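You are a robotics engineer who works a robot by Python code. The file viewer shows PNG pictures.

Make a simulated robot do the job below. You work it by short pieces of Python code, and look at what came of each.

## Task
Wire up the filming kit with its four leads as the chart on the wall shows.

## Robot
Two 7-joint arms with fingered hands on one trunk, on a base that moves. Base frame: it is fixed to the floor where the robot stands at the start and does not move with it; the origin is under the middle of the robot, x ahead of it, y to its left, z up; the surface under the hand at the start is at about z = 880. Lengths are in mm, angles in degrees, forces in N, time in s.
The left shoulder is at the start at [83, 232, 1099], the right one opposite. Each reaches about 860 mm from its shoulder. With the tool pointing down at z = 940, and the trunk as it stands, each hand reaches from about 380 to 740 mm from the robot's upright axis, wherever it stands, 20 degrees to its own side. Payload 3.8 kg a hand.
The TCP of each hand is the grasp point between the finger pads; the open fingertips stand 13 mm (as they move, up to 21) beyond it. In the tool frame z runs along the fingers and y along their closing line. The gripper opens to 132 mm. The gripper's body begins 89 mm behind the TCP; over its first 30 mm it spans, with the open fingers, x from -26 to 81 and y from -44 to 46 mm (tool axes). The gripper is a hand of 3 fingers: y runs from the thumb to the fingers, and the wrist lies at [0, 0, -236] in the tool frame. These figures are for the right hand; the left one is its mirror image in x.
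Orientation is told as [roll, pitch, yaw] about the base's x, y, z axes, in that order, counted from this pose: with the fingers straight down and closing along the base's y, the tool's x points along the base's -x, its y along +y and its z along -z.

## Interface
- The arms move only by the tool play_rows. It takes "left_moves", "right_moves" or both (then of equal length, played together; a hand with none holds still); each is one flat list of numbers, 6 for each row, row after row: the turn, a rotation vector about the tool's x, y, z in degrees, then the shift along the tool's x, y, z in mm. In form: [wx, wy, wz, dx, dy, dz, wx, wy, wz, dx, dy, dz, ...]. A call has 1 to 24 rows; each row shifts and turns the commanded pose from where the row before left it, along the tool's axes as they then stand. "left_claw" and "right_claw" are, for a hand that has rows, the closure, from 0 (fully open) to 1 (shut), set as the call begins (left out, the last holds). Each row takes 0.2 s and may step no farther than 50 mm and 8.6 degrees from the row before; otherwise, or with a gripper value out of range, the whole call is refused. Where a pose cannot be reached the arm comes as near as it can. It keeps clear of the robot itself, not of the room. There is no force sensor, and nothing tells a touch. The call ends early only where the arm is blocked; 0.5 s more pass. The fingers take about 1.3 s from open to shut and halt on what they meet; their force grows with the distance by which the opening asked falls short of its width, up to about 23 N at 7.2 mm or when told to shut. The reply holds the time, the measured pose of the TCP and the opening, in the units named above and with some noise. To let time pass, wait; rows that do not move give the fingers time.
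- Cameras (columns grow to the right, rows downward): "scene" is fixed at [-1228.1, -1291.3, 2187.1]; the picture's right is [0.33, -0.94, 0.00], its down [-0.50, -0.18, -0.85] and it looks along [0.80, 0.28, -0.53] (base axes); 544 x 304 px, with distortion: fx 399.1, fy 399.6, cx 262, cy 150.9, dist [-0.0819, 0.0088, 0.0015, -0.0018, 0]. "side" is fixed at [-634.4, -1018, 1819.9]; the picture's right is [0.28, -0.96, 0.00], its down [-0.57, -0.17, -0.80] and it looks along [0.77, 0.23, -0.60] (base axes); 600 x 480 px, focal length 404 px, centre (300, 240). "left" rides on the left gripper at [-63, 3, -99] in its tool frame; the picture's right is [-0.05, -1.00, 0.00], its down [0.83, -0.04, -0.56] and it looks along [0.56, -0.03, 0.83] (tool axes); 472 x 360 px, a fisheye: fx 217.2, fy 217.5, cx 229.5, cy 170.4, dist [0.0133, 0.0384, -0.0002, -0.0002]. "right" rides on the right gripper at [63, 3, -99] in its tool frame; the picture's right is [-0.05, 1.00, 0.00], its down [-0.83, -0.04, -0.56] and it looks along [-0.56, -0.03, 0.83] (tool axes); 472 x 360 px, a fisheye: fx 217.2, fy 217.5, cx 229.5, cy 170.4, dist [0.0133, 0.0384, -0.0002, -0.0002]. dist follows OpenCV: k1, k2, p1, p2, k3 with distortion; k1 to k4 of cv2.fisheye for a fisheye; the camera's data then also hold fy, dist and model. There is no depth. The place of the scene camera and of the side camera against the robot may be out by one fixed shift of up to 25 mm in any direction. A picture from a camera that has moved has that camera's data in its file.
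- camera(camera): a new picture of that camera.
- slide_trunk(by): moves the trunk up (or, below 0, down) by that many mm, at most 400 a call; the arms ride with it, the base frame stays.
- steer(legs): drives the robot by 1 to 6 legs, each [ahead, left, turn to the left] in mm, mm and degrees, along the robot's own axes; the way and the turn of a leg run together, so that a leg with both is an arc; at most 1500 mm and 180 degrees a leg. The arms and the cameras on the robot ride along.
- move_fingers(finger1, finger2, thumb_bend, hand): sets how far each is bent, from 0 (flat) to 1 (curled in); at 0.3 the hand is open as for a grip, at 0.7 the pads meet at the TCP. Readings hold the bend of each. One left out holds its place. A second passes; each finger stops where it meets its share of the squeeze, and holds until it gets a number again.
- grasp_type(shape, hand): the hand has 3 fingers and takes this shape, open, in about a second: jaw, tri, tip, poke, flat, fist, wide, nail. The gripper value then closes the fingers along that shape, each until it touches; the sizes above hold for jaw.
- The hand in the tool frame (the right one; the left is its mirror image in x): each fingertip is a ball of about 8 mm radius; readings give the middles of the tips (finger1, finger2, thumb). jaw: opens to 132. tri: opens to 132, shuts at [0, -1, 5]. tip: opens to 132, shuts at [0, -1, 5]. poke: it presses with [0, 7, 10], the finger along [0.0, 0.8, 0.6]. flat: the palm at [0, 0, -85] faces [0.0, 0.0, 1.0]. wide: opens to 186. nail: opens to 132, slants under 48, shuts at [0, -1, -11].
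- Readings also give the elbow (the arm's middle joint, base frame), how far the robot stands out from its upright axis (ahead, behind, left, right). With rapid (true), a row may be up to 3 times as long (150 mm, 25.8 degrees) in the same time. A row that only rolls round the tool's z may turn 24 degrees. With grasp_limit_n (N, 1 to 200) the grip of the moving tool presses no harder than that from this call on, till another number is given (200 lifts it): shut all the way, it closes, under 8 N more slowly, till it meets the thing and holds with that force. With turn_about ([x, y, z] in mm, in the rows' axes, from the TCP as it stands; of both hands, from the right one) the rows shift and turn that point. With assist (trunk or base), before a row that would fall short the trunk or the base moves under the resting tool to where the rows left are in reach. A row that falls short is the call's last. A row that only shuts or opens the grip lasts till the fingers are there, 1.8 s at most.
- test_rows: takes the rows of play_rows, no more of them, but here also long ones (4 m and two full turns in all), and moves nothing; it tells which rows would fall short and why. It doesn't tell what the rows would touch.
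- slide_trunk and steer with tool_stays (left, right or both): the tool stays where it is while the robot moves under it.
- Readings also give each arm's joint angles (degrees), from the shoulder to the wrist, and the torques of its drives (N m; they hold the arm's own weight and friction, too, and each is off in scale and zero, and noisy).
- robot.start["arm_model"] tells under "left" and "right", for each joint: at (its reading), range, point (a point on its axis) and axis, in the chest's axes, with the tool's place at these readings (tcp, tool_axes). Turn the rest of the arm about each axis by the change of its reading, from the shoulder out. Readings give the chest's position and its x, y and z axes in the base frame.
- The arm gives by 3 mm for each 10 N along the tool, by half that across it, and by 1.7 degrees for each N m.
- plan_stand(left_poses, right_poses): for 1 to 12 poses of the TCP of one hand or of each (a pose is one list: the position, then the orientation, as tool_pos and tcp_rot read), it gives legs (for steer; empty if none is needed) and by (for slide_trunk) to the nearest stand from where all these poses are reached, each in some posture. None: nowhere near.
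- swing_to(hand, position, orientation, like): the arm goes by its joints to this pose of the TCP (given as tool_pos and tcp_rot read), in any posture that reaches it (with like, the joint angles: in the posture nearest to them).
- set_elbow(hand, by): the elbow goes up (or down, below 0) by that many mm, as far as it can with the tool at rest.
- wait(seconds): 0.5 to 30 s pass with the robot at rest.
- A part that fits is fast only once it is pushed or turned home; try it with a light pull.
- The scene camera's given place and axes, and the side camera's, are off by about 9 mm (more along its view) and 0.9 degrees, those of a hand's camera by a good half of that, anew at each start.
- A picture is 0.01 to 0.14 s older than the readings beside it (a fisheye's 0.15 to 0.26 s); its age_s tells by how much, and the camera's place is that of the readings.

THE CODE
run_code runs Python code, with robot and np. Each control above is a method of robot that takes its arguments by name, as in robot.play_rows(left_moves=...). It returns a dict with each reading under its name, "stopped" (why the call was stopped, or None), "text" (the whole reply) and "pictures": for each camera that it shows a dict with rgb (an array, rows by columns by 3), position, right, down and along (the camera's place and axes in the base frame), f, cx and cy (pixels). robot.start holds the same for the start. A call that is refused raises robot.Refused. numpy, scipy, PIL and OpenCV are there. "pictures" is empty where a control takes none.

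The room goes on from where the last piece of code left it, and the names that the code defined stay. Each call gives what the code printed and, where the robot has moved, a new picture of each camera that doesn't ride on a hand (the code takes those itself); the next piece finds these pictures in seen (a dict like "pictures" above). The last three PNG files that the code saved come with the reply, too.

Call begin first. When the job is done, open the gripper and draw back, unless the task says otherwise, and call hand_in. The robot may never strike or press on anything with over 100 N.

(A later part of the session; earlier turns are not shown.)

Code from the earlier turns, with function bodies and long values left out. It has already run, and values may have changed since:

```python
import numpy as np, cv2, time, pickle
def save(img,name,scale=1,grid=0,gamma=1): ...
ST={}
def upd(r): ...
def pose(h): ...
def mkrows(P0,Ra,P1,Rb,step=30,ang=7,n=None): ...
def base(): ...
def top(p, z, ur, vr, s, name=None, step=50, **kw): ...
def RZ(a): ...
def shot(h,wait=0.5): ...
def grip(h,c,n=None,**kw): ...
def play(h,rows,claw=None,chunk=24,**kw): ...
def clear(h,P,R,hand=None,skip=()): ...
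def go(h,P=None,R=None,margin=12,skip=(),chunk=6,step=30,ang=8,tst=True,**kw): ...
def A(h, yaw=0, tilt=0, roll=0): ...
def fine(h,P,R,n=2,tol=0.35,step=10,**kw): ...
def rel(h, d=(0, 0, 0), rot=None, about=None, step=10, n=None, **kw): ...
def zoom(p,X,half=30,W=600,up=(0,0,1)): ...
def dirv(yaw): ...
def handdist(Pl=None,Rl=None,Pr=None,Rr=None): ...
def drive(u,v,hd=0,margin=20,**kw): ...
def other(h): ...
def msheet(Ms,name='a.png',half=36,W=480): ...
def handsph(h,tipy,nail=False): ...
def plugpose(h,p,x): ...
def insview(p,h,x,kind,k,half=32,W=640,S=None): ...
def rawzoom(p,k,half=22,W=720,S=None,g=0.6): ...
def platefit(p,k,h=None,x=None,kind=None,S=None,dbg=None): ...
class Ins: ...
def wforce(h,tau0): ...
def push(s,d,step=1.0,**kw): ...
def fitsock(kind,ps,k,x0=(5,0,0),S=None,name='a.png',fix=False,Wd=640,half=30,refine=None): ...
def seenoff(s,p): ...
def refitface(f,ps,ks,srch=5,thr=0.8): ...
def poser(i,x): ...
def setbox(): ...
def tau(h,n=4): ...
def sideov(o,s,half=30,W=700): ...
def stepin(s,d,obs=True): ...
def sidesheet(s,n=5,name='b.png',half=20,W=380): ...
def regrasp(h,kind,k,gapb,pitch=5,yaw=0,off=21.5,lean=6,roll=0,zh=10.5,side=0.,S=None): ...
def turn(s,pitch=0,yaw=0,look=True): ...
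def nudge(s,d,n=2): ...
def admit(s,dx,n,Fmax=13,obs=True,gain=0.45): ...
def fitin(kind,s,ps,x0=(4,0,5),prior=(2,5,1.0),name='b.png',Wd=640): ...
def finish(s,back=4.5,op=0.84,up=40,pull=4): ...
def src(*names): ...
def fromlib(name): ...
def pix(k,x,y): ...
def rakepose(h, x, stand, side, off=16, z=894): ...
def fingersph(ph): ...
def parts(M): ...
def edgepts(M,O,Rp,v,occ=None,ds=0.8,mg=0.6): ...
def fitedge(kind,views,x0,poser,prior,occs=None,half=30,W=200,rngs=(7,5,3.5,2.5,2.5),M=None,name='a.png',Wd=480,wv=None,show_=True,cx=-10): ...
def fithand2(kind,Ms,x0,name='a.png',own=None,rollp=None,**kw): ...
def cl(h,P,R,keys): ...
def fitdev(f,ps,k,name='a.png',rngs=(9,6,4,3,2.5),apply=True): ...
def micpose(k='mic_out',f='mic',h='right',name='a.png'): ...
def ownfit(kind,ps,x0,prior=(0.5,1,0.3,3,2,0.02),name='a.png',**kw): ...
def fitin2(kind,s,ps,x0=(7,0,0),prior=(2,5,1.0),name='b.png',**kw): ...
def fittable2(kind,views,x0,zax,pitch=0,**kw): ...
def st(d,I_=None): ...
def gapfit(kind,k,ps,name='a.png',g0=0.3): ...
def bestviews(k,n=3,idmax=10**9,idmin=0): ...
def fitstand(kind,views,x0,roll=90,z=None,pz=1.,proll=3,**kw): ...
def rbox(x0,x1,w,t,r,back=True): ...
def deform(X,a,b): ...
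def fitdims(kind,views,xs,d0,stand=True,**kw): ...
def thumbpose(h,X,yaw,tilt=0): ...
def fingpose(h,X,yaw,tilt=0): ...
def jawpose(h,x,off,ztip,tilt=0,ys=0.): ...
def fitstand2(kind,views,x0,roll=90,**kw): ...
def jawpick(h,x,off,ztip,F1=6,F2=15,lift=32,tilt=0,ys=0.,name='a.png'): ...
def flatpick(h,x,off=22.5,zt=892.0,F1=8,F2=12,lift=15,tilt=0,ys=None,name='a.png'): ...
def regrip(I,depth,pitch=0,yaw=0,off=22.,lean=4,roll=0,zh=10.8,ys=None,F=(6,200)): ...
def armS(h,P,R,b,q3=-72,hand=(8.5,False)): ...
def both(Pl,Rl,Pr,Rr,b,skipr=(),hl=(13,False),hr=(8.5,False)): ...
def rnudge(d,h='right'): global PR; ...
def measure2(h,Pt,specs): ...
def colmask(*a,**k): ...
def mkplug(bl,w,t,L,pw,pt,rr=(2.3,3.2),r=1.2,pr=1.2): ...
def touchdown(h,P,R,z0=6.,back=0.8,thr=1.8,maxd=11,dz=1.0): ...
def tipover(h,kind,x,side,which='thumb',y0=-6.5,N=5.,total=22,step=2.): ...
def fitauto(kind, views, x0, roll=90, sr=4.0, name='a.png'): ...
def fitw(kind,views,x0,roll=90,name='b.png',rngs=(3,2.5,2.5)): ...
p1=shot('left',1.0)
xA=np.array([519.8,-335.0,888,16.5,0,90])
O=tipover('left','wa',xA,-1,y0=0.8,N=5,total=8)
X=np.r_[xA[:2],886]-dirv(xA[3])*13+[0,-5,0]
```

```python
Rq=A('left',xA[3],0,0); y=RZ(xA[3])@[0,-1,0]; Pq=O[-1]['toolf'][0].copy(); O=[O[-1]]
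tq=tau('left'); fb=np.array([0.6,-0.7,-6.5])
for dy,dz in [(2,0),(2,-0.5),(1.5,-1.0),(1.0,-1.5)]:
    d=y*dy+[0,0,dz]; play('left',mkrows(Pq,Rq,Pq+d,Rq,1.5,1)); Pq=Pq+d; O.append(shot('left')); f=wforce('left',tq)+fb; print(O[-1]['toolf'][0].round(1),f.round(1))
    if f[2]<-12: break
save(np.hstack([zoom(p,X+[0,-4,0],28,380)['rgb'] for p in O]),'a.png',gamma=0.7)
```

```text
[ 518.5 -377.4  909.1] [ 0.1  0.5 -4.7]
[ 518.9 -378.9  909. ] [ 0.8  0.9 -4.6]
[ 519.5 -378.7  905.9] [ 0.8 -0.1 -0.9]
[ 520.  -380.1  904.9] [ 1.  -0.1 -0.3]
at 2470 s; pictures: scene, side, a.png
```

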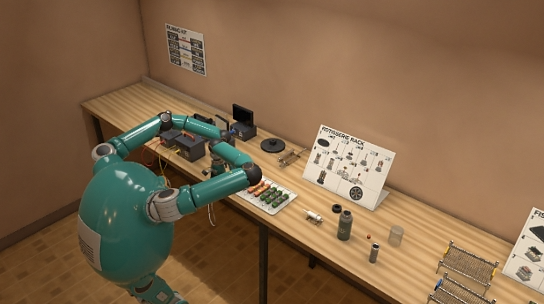

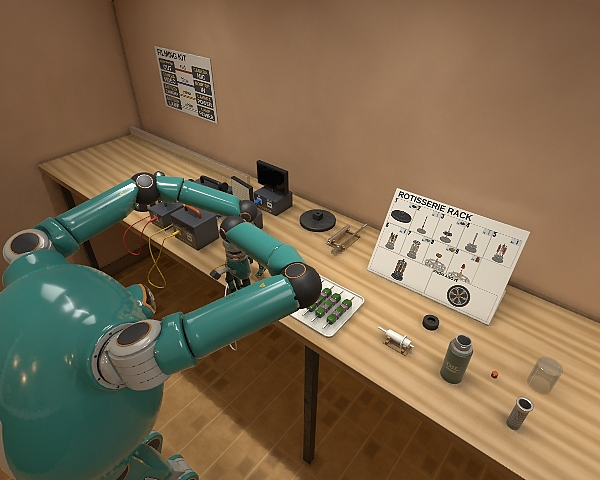

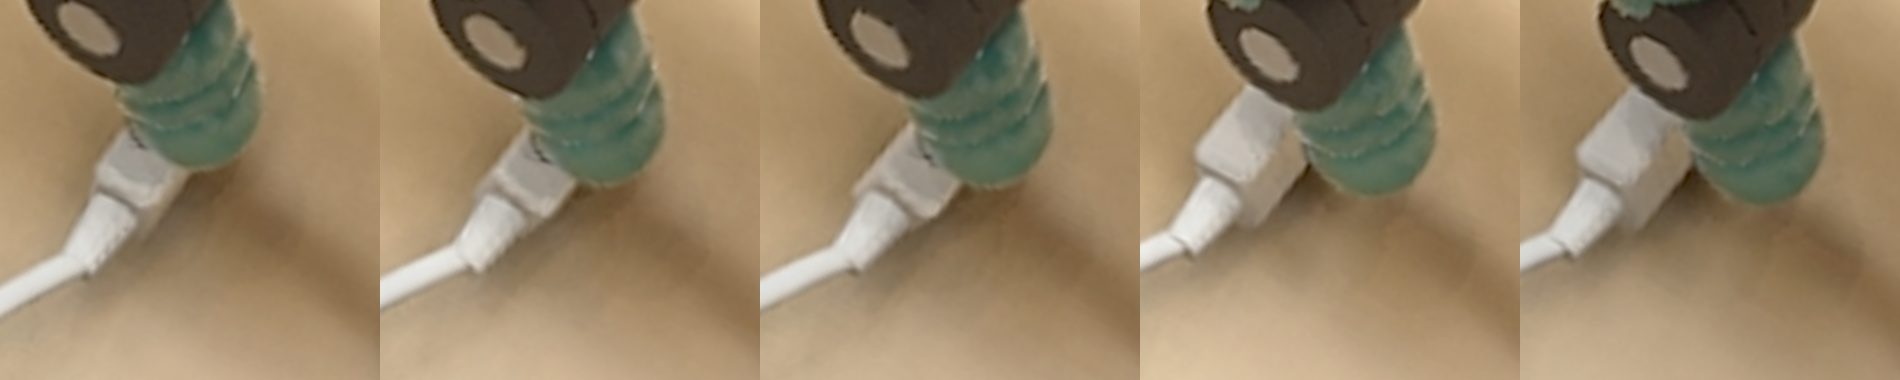

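```python
rel('left',[0,0,25],step=6); grip('left',0.3)
print(go('left',[520,-255,1000],A('left',-35,15,0),margin=8))
drive(30,-400,0,tool_stays='both'); print(base(),ST['right_opening'])
p=shot('left'); O=[p]
RU=A('right',0,0,-60)
for P,R in [([375,-470,1150],A('right',0,0,-30)),([400,-430,1300],RU),([450,-390,1380],RU)]:
    print(go('right',P,R,step=15,ang=4),ST['right_opening'],handdist(),np.round(ST['right_joint angles'])); O.append(shot('left',1.0))
X=np.array([495,-345,900.])
save(np.hstack([zoom(p,X,60,480)['rgb'] for p in O]),'a.png',gamma=0.8)
```

```text
move off by [-2.9  1.5  0.4] 0.4
(39.0, 'table', [0, -54, 5])
[  32.73921463 -396.52997847    0.3       ] 4.9
(101.7, 'table', [-12, 11, 4]) 4.7 184.0 [105.  75. -57. 122. 124. -73. -13.]
(244.1, 'skew', [0, -11, 4]) 4.7 168.6 [102.  75. -44. 111. 140. -60. -22.]
(367.6, 'skew', [0, -48, -41]) 4.7 167.7 [115.  62. -48.  88. 136. -70. -21.]
at 2490 s; pictures: scene, side, a.png
```

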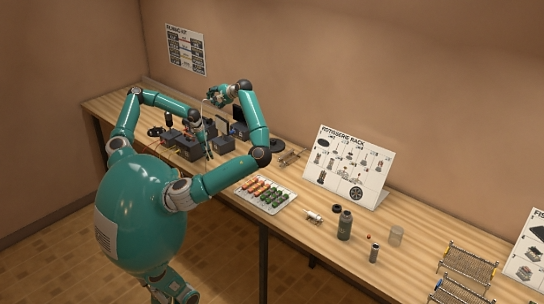

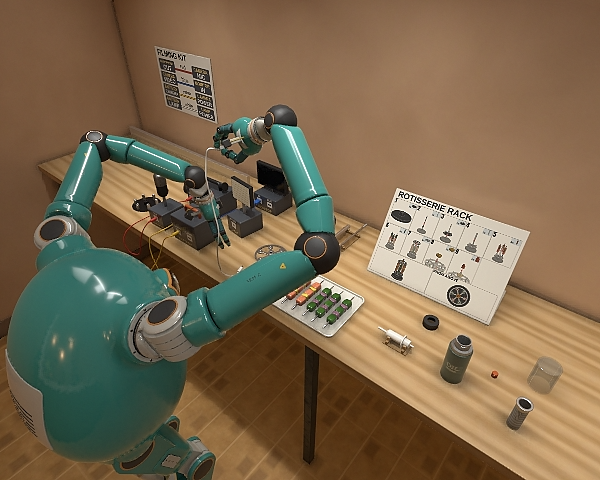

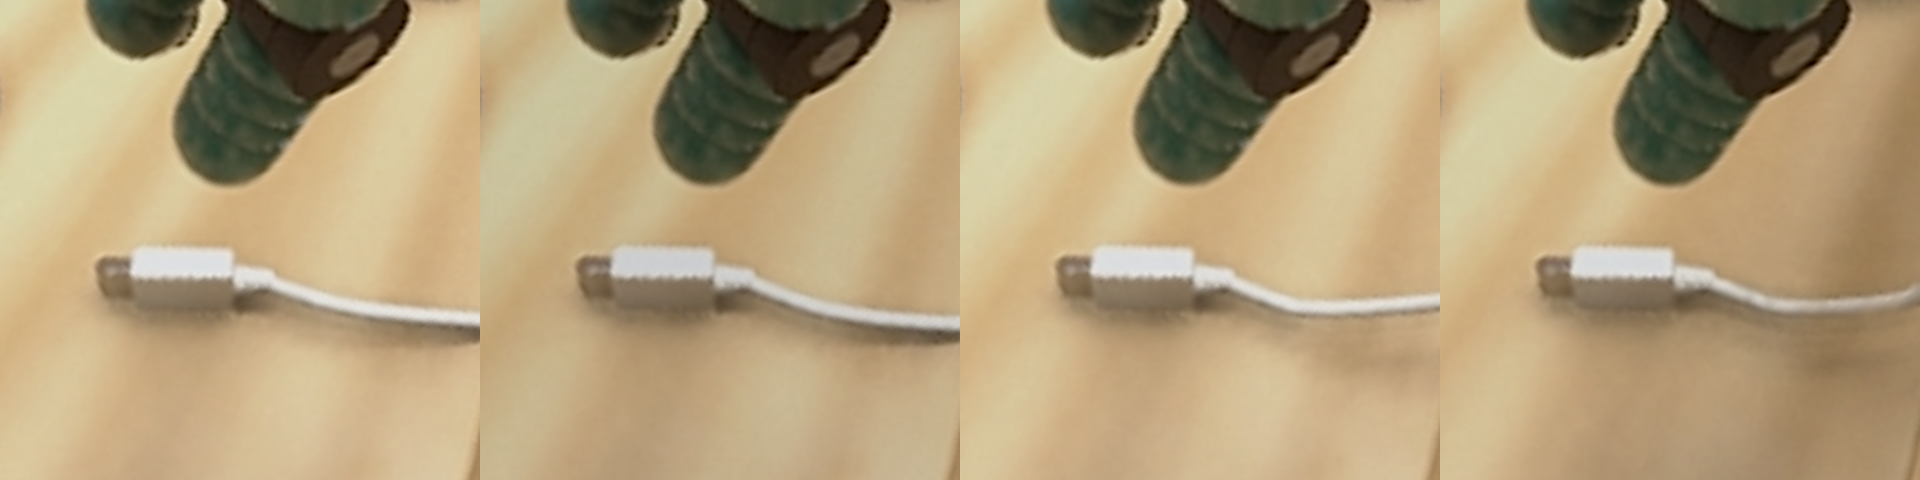

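```python
O=[]
for P in [[480,-375,1405],[490,-370,1425],[495,-365,1440],[495,-365,1455],[495,-365,1468],[495,-365,1480]]:
    go('right',P,RU,step=8,ang=4); O.append(shot('left',1.0))
print(ST['right_opening'],np.round(ST['right_joint angles']))
X=np.array([495,-345,905.])
ims=[zoom(p,X,55,520)['rgb'] for p in O]
save(np.vstack([np.hstack(ims[:3]),np.hstack(ims[3:])]),'a.png',gamma=0.8)
```

```text
4.6 [132.  44. -50.  48. 134. -88. -30.]
at 2503 s; pictures: scene, side, a.png
```

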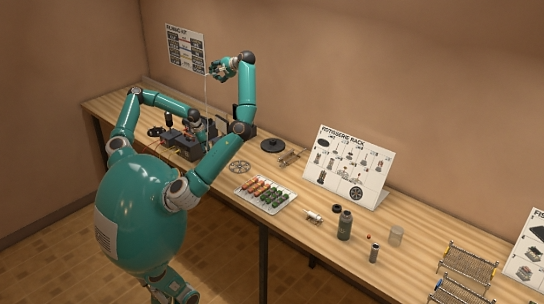

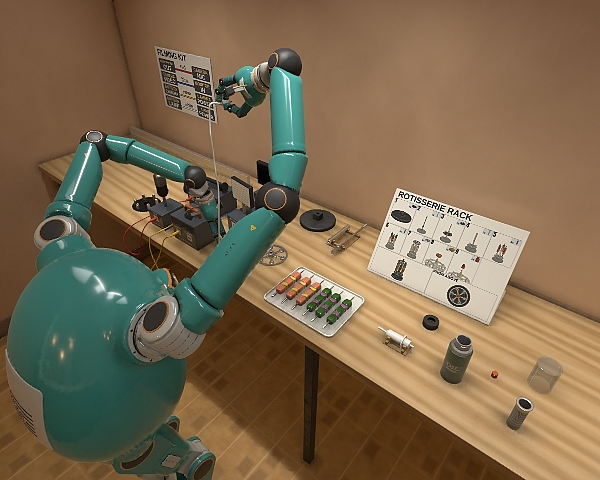

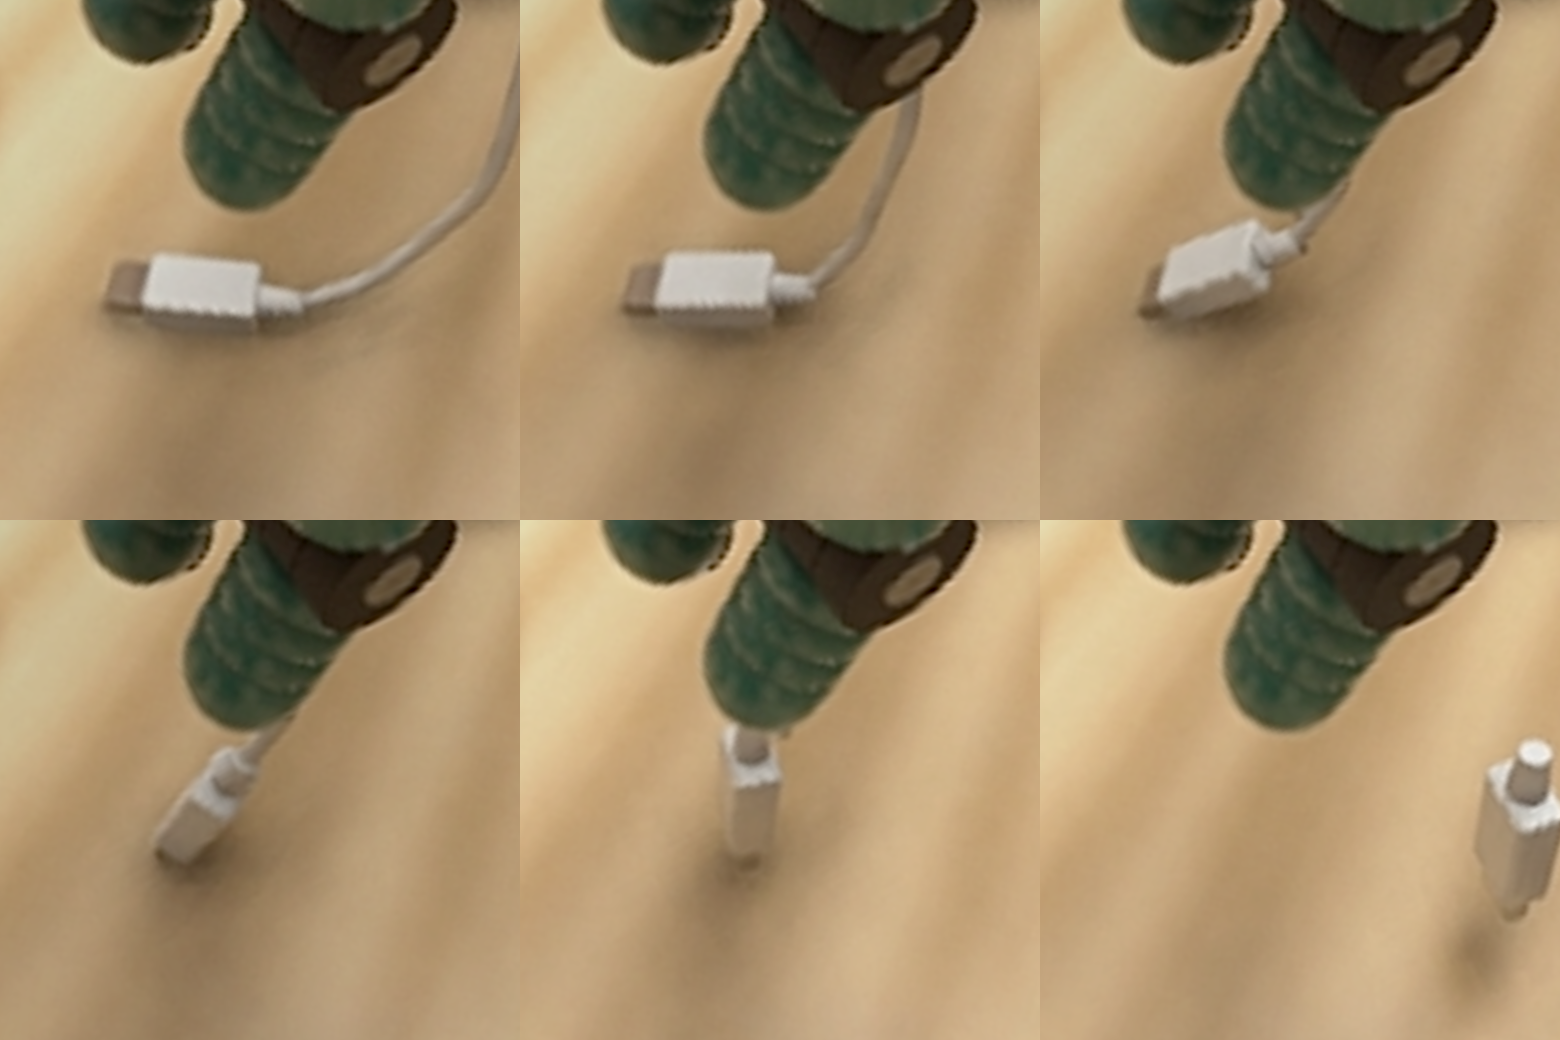

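```python
O=[shot('left',2.0),shot('left',0.7),shot('left',0.7)]
X=np.array([475,-350,925.])
save(np.hstack([zoom(p,X,75,600)['rgb'] for p in O]),'a.png',gamma=0.8)
```

```text
at 2509 s; pictures: scene, side, a.png
```

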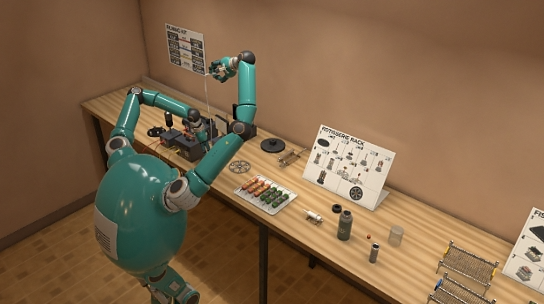

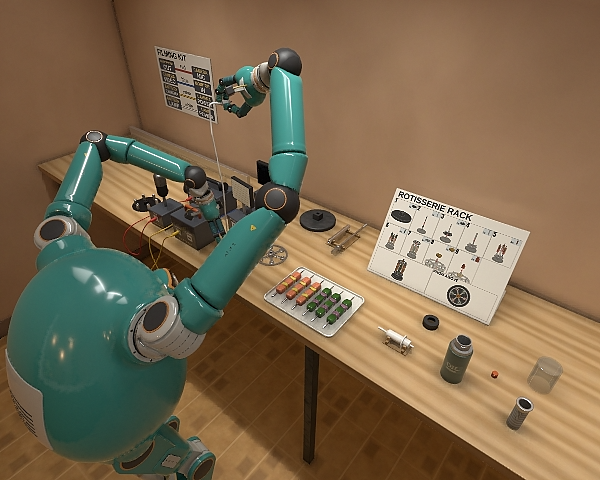

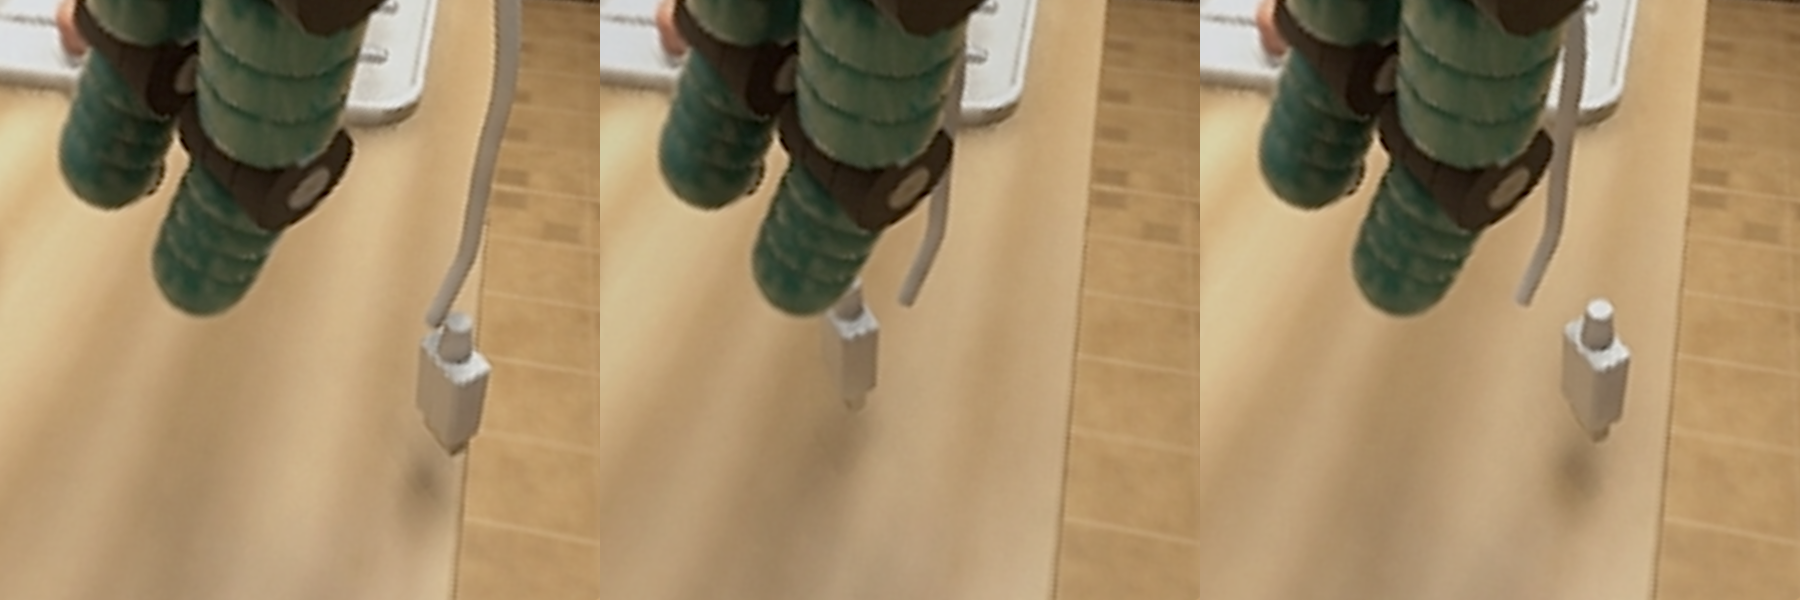

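```python
go('left',[490,-235,1000],A('left',-35,15,0),margin=8)
drive(85,-400,0); print(base(),pose('right')[0].round(),pose('left')[0].round())
Pr,_=pose('right'); O=[shot('left',2.0)]
for d in [[0,0,-8],[0,0,-13]]:
    go('right',Pr+d,RU,step=3); O.append(shot('left',2.5))
X=np.array([525,-358,905.])
save(np.hstack([zoom(p,X,65,600)['rgb'] for p in O]),'a.png',gamma=0.8)
```

```text
[  84.41563253 -402.07955803   -0.3       ] [ 545. -371. 1482.] [ 540. -239. 1001.]
at 2523 s; pictures: scene, side, a.png
```

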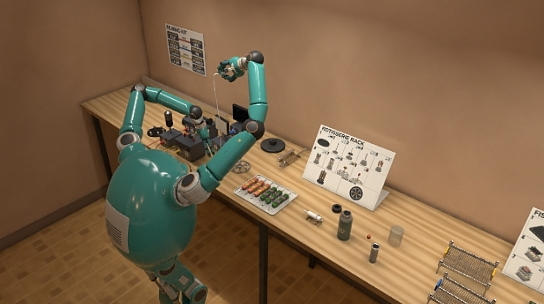

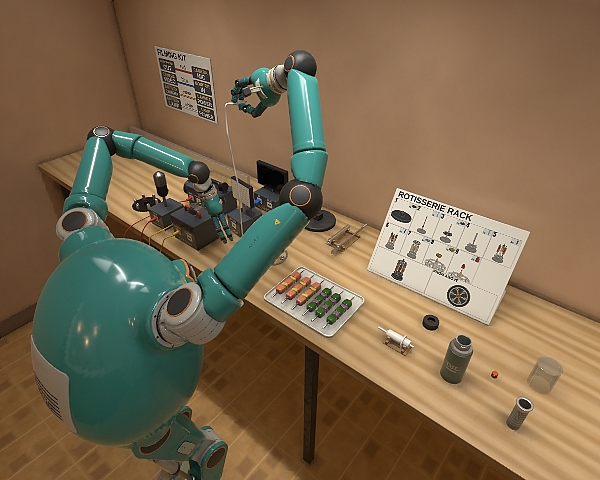

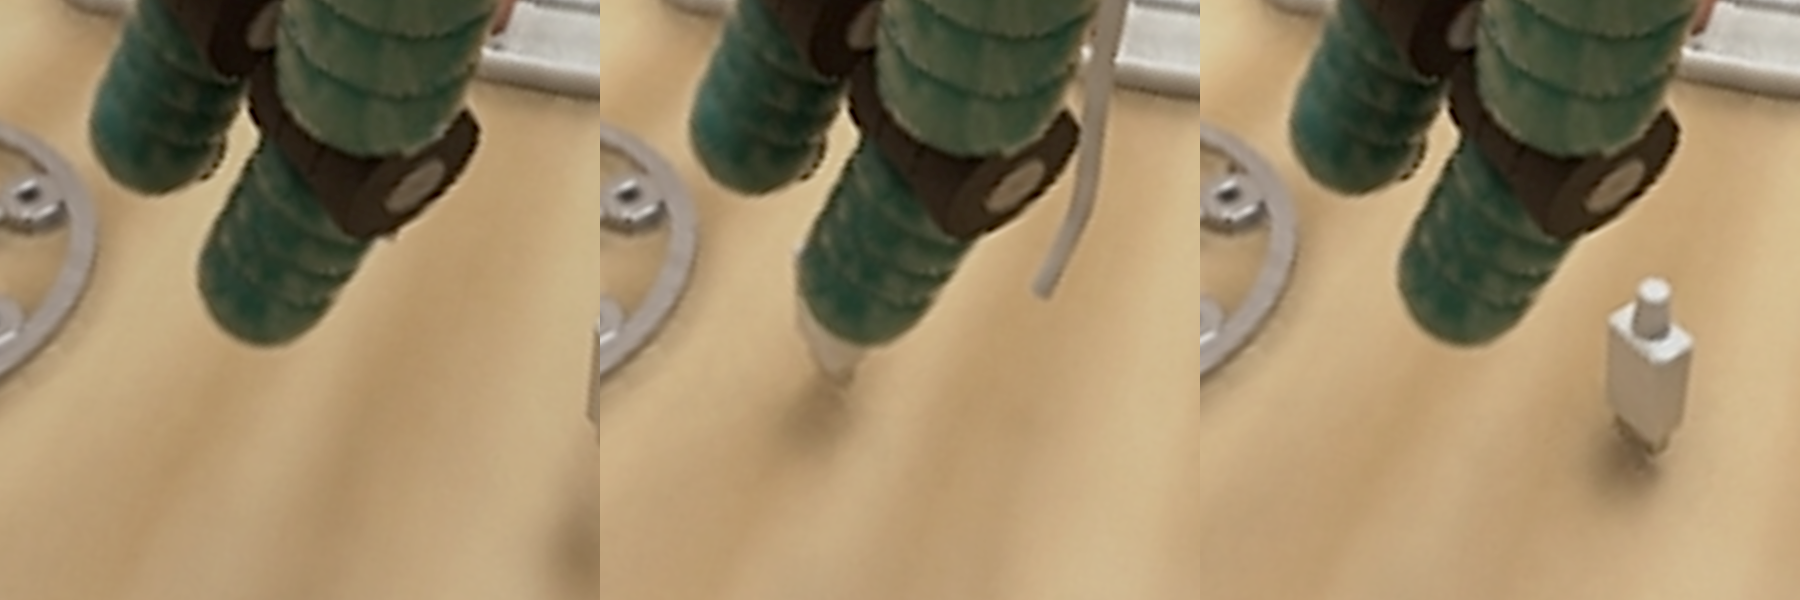

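```python
O=[]
for d in [[0,0,-17],[0,0,-21],[0,0,-25]]:
    go('right',Pr+d,RU,step=2); O.append(shot('left',2.5)); print(pose('right')[0].round(1))
save(np.hstack([zoom(p,X+[-10,0,0],65,600)['rgb'] for p in O]),'a.png',gamma=0.8)
```

```text
[ 543.7 -371.7 1465.1]
[ 546.3 -371.8 1462.3]
[ 544.4 -369.6 1456. ]
at 2536 s; pictures: scene, side, a.png
```

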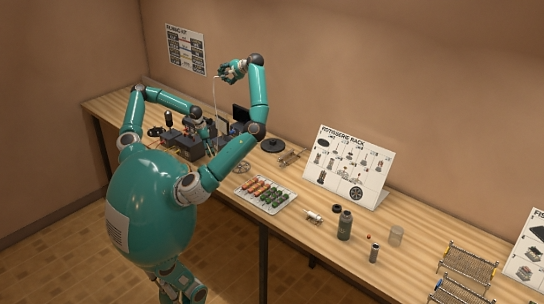

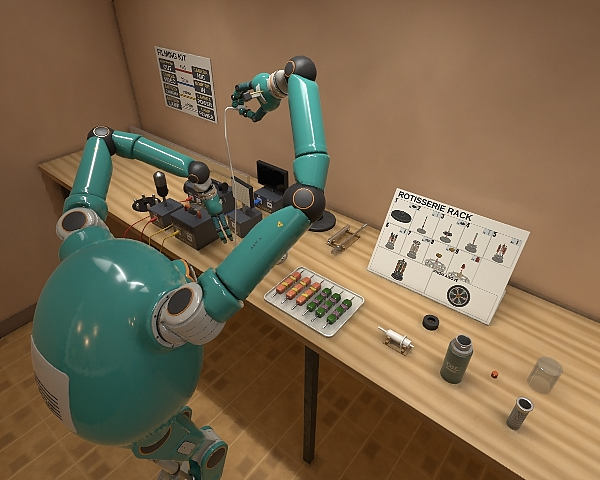

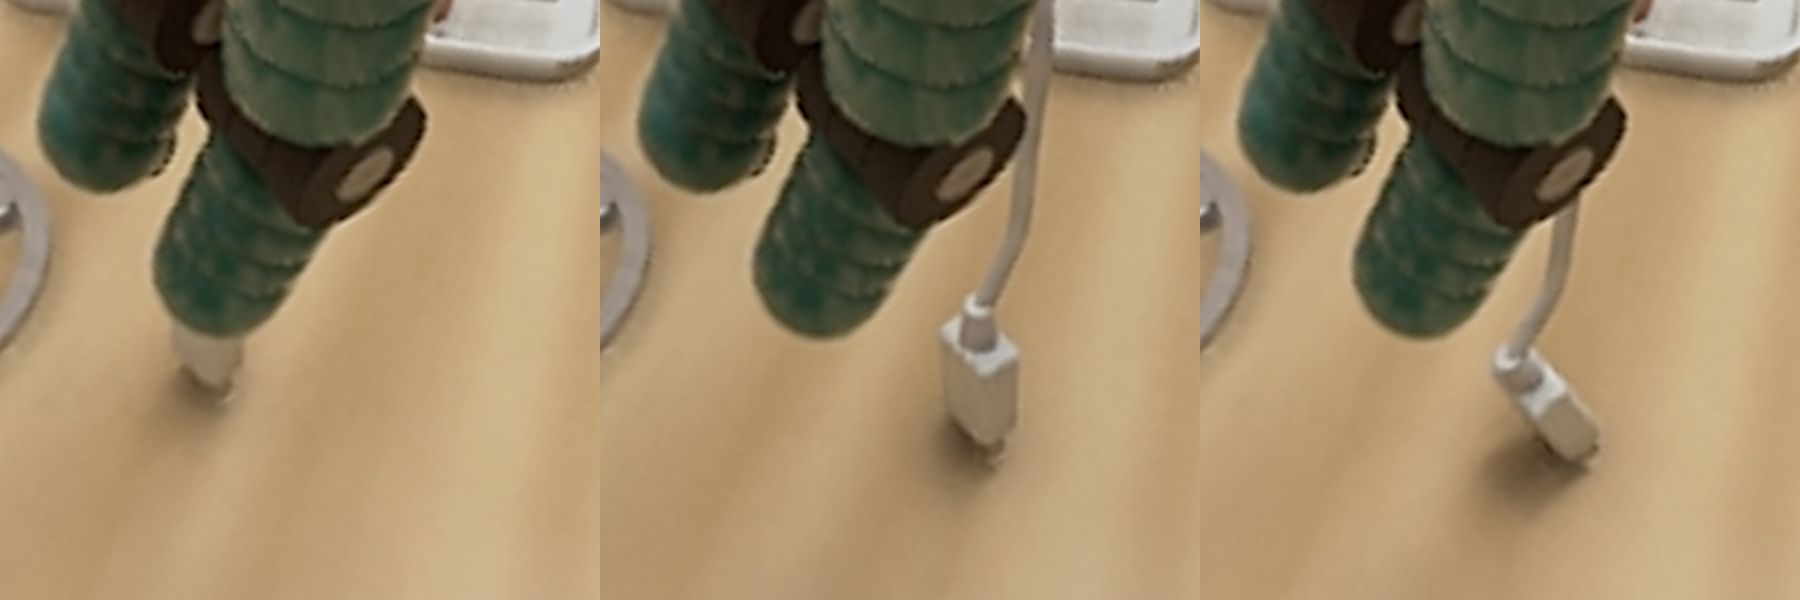

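```python
O=[]
for d in [[-35,0,-23],[-60,0,-26],[-85,0,-34],[-100,0,-46],[-115,0,-62],[-125,0,-85]]:
    go('right',Pr+d,RU,step=3); O.append(shot('left',1.5))
ims=[zoom(p,X+[-25,0,-5],65,520)['rgb'] for p in O]
save(np.vstack([np.hstack(ims[:3]),np.hstack(ims[3:])]),'a.png',gamma=0.8)
```

```text
at 2561 s; pictures: scene, side, a.png
```

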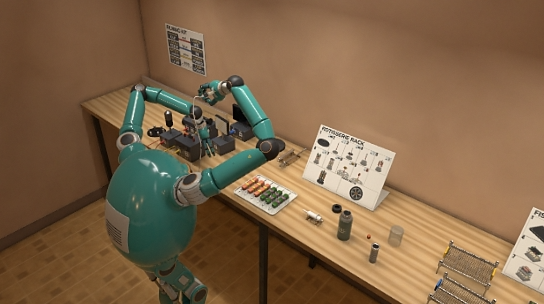

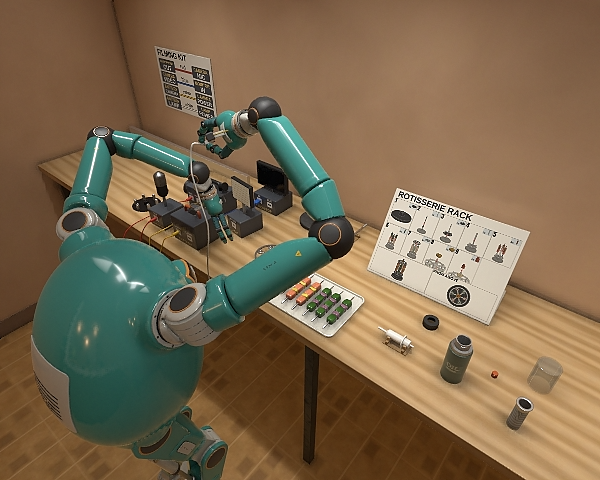

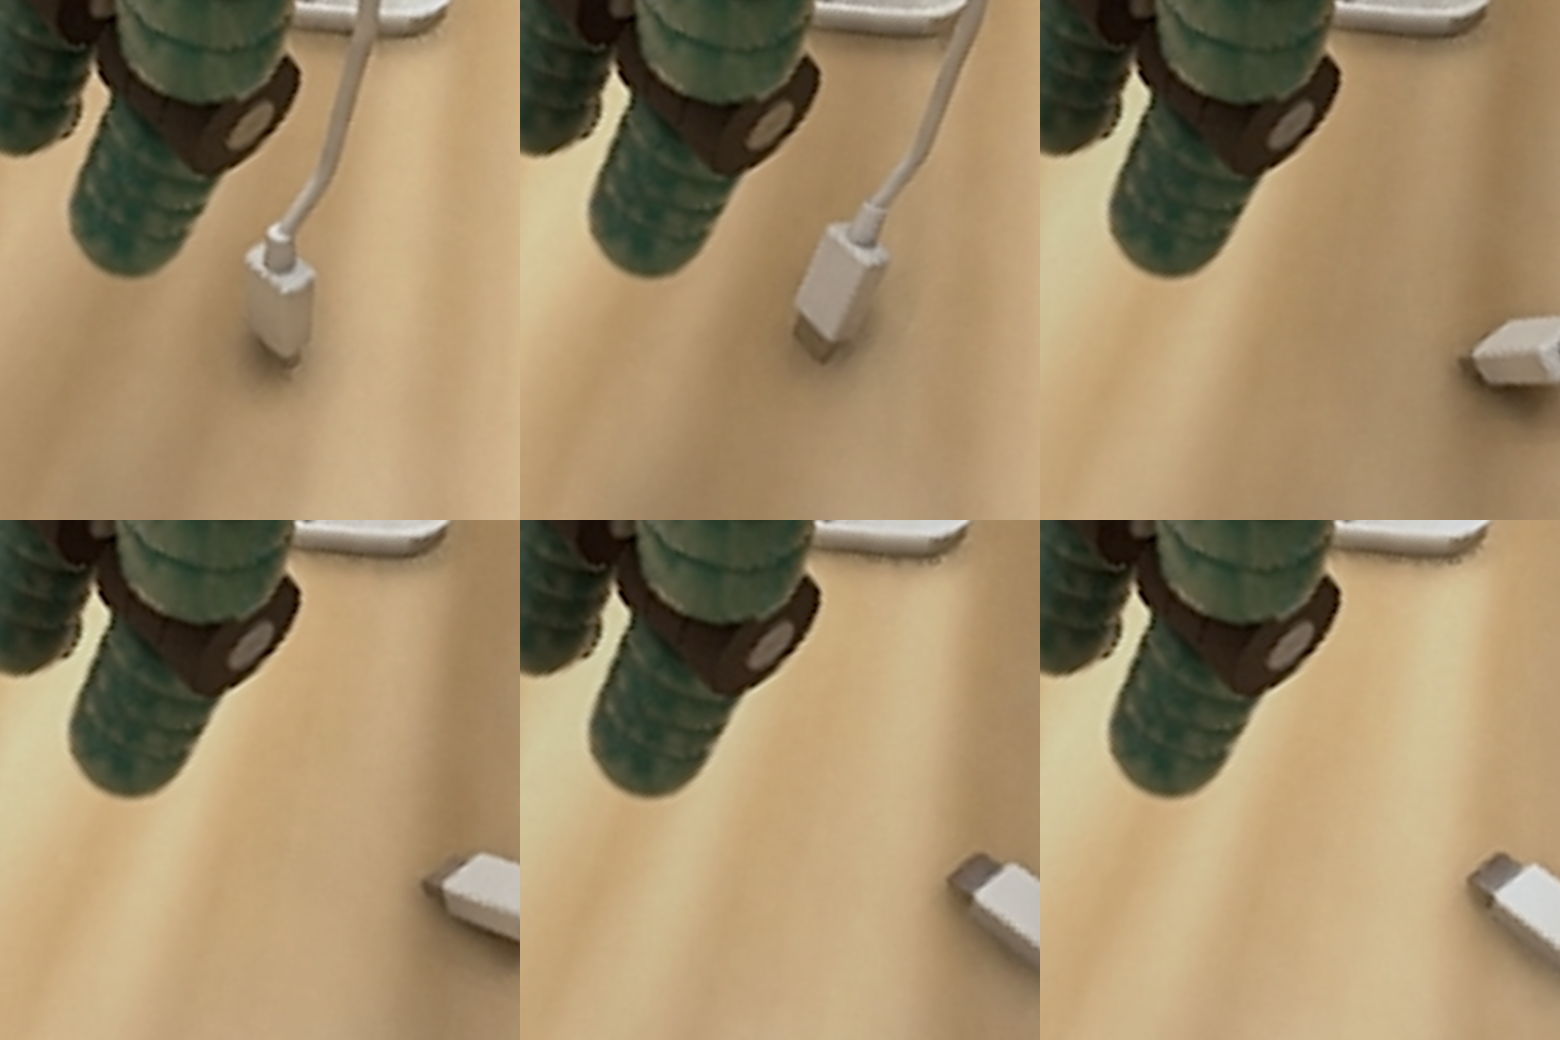

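```python
p=O[-1]; top(p,889,(380,520),(-410,-270),6,'b.png',step=10); save(zoom(p,np.array([440,-335,900.]),80,700)['rgb'],'a.png',gamma=0.8); print(pose('right')[0])
```

```text
[ 418.61721158 -372.22315909 1397.1       ]
at 2561 s; pictures: b.png, a.png
```

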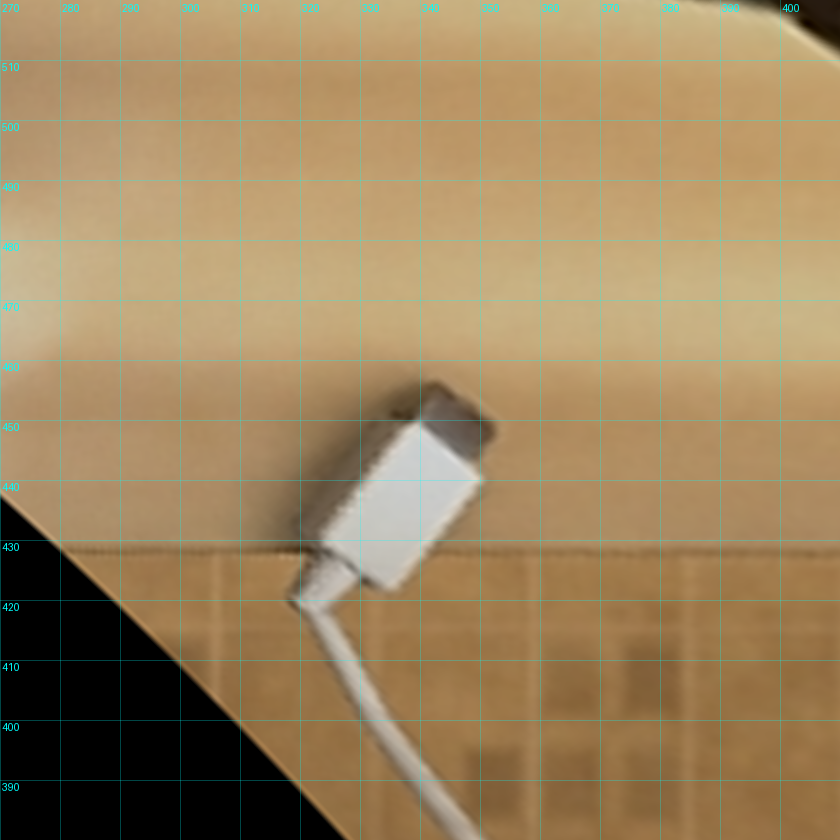

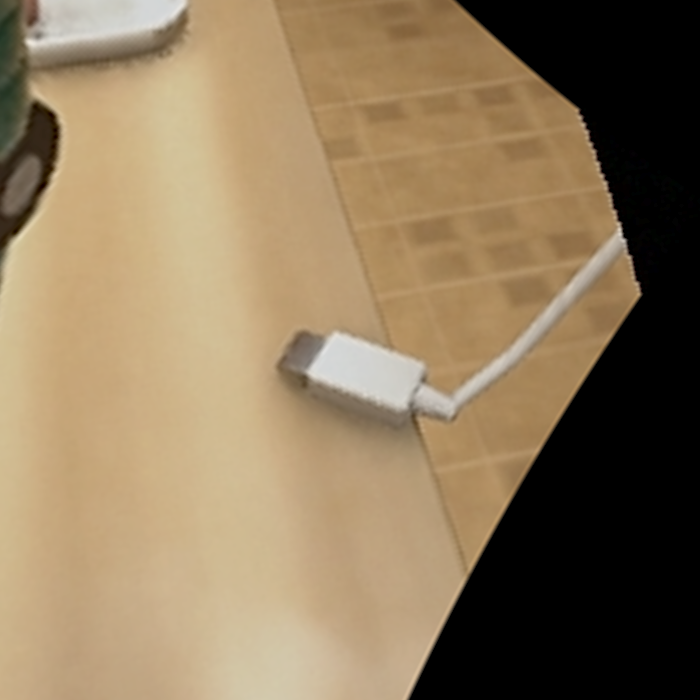

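```python
xA=np.array([445.0,-344.5,884.5,-39,0,0]); Cc=np.r_[xA[:2],0]-dirv(-39)*11
grip('left',0.72); Rq=A('left',-90,0,0)
tips=np.array(ST['left_fingertips']); W_=tips@Rq.T; i=int(np.argmin(W_[:2]@dirv(-90))); Pq=Cc+[2,0,880+9+8.8]-W_[i]; print(Pq,W_.round(1))
print(go('left',[500,-290,990],A('left',-70,0,0),margin=8),handdist()); print(go('left',Pq+[20,0,40],Rq,margin=8),handdist()); p=shot('left')
top(p,889,(390,490),(-390,-290),7,'b.png',step=10)
```

```text
[ 464.95139442 -349.7774757   902.5       ] [[-26.5  12.2  -4.7]
 [-25.9 -11.8  -4.6]
 [ 27.9  -0.3  -4. ]]
(74.9, 'bat', [0, -46, -30]) 144.8
(50.0, 'table', [12, 27, 4]) 164.6
at 2566 s; pictures: scene, side, b.png
```

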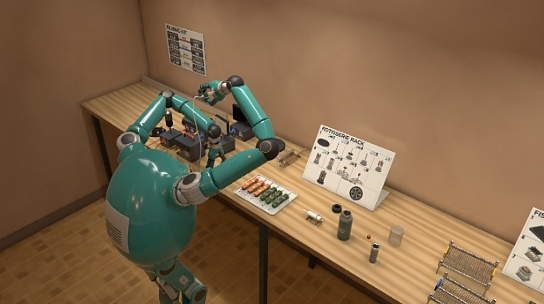

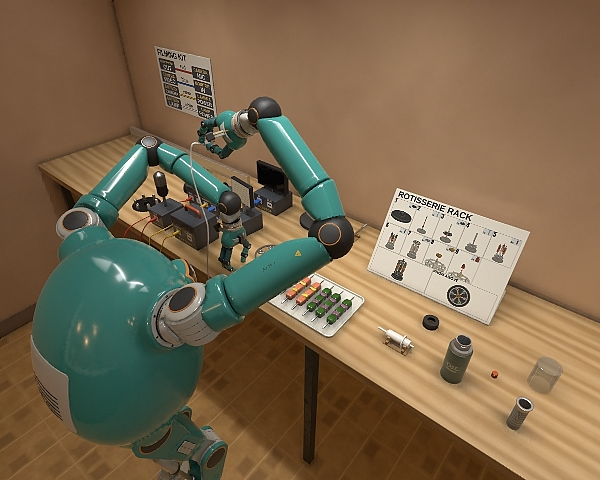

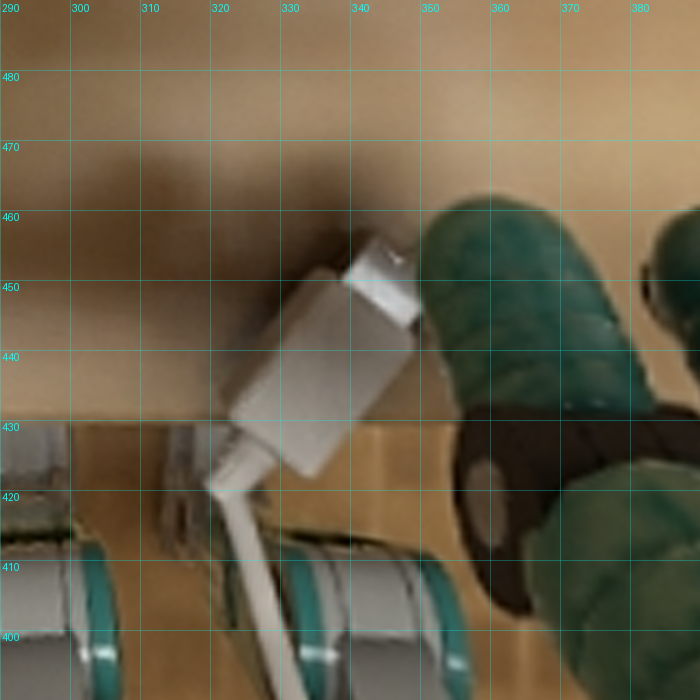

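```python
Pq=np.array([468.3,-351.0,902.5])
a,t0=touchdown('left',Pq,Rq,z0=4,back=0,thr=3.5,maxd=8); O=[a]
Q=a['toolf'][0].copy(); Q[2]-=1.0
for k in range(4):
    Qn=Q+[18,6,0]; play('left',mkrows(Q,Rq,Qn,Rq,3,1)); Q=Qn; O.append(shot('left')); f=wforce('left',t0); print(f.round(1),clear('left',*pose('left'),skip=('table',)))
    dz=float(np.clip((-f[2]-4.5)*0.3,-1,1)); play('left',mkrows(Q,Rq,Q+[0,0,dz],Rq,2,1)); Q[2]+=dz
save(np.hstack([zoom(p,p['toolf'][0]+[-30,12,-16],40,380)['rgb'] for p in O]),'a.png',gamma=0.8)
```

```text
touch after 4.0 F [ 0.2 -0.7 -4.3] read [ 467.8 -351.8  903.5]
   now [ 468.4 -351.3  903.6] aim [ 468.3 -351.   902.5] [-0.  -1.2 -5.4]
[-0.  -0.1  0.6] (54.2, 'wheel', [0, -39, -13])
[ 0.  -0.2  0.8] (42.3, 'wheel', [0, -39, -13])
[ 0.1 -0.1  1.4] (27.8, 'wheel', [0, -37, -10])
[-0.  -0.   2.3] (16.2, 'wheel', [0, -34, -5])
at 2589 s; pictures: scene, side, a.png
```

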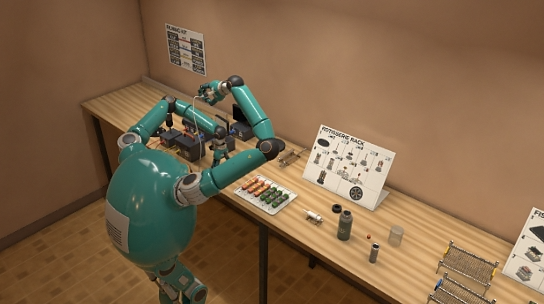

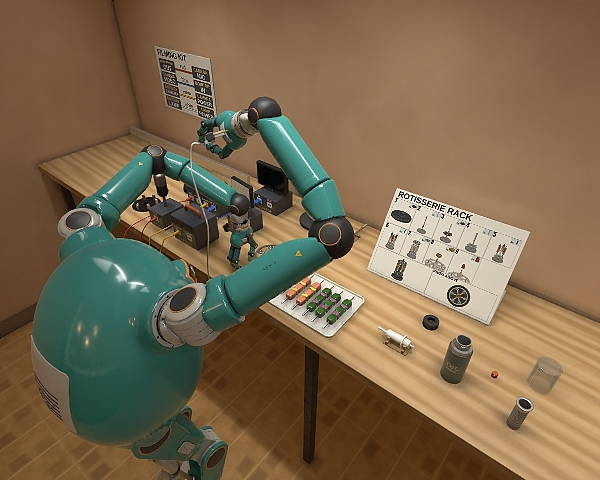

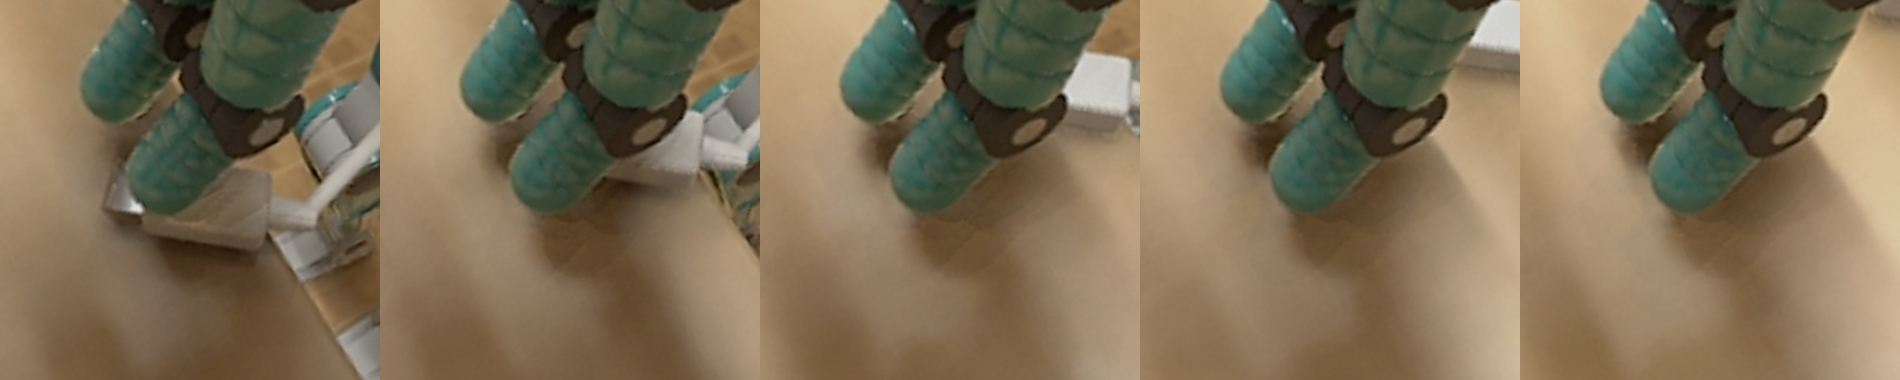

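```python
rel('left',[0,0,45],step=8)
print(go('left',[480,-300,975],A('left',-50,0,0),margin=8))
upd(robot.grasp_type(shape='nail',hand='left')); grip('left',0.785); print(ST['left_opening'])
p1=shot('left'); print(go('left',[448,-325,935],A('left',-40,0,0),margin=8)); p2=shot('left',1.0)
top(p2,889,(390,490),(-390,-290),7,'b.png',step=10)
save(np.hstack([zoom(q,np.array([415,-330,900.]),70,600)['rgb'] for q in (p1,p2)]),'a.png',gamma=0.8)
```

```text
move off by [-0.5  1.6  2.9] 0.2
(49.7, 'wheel', [0, -27, 4])
29.7
(58.5, 'table', [12, 23, -12])
at 2597 s; pictures: scene, side, b.png, a.png
```

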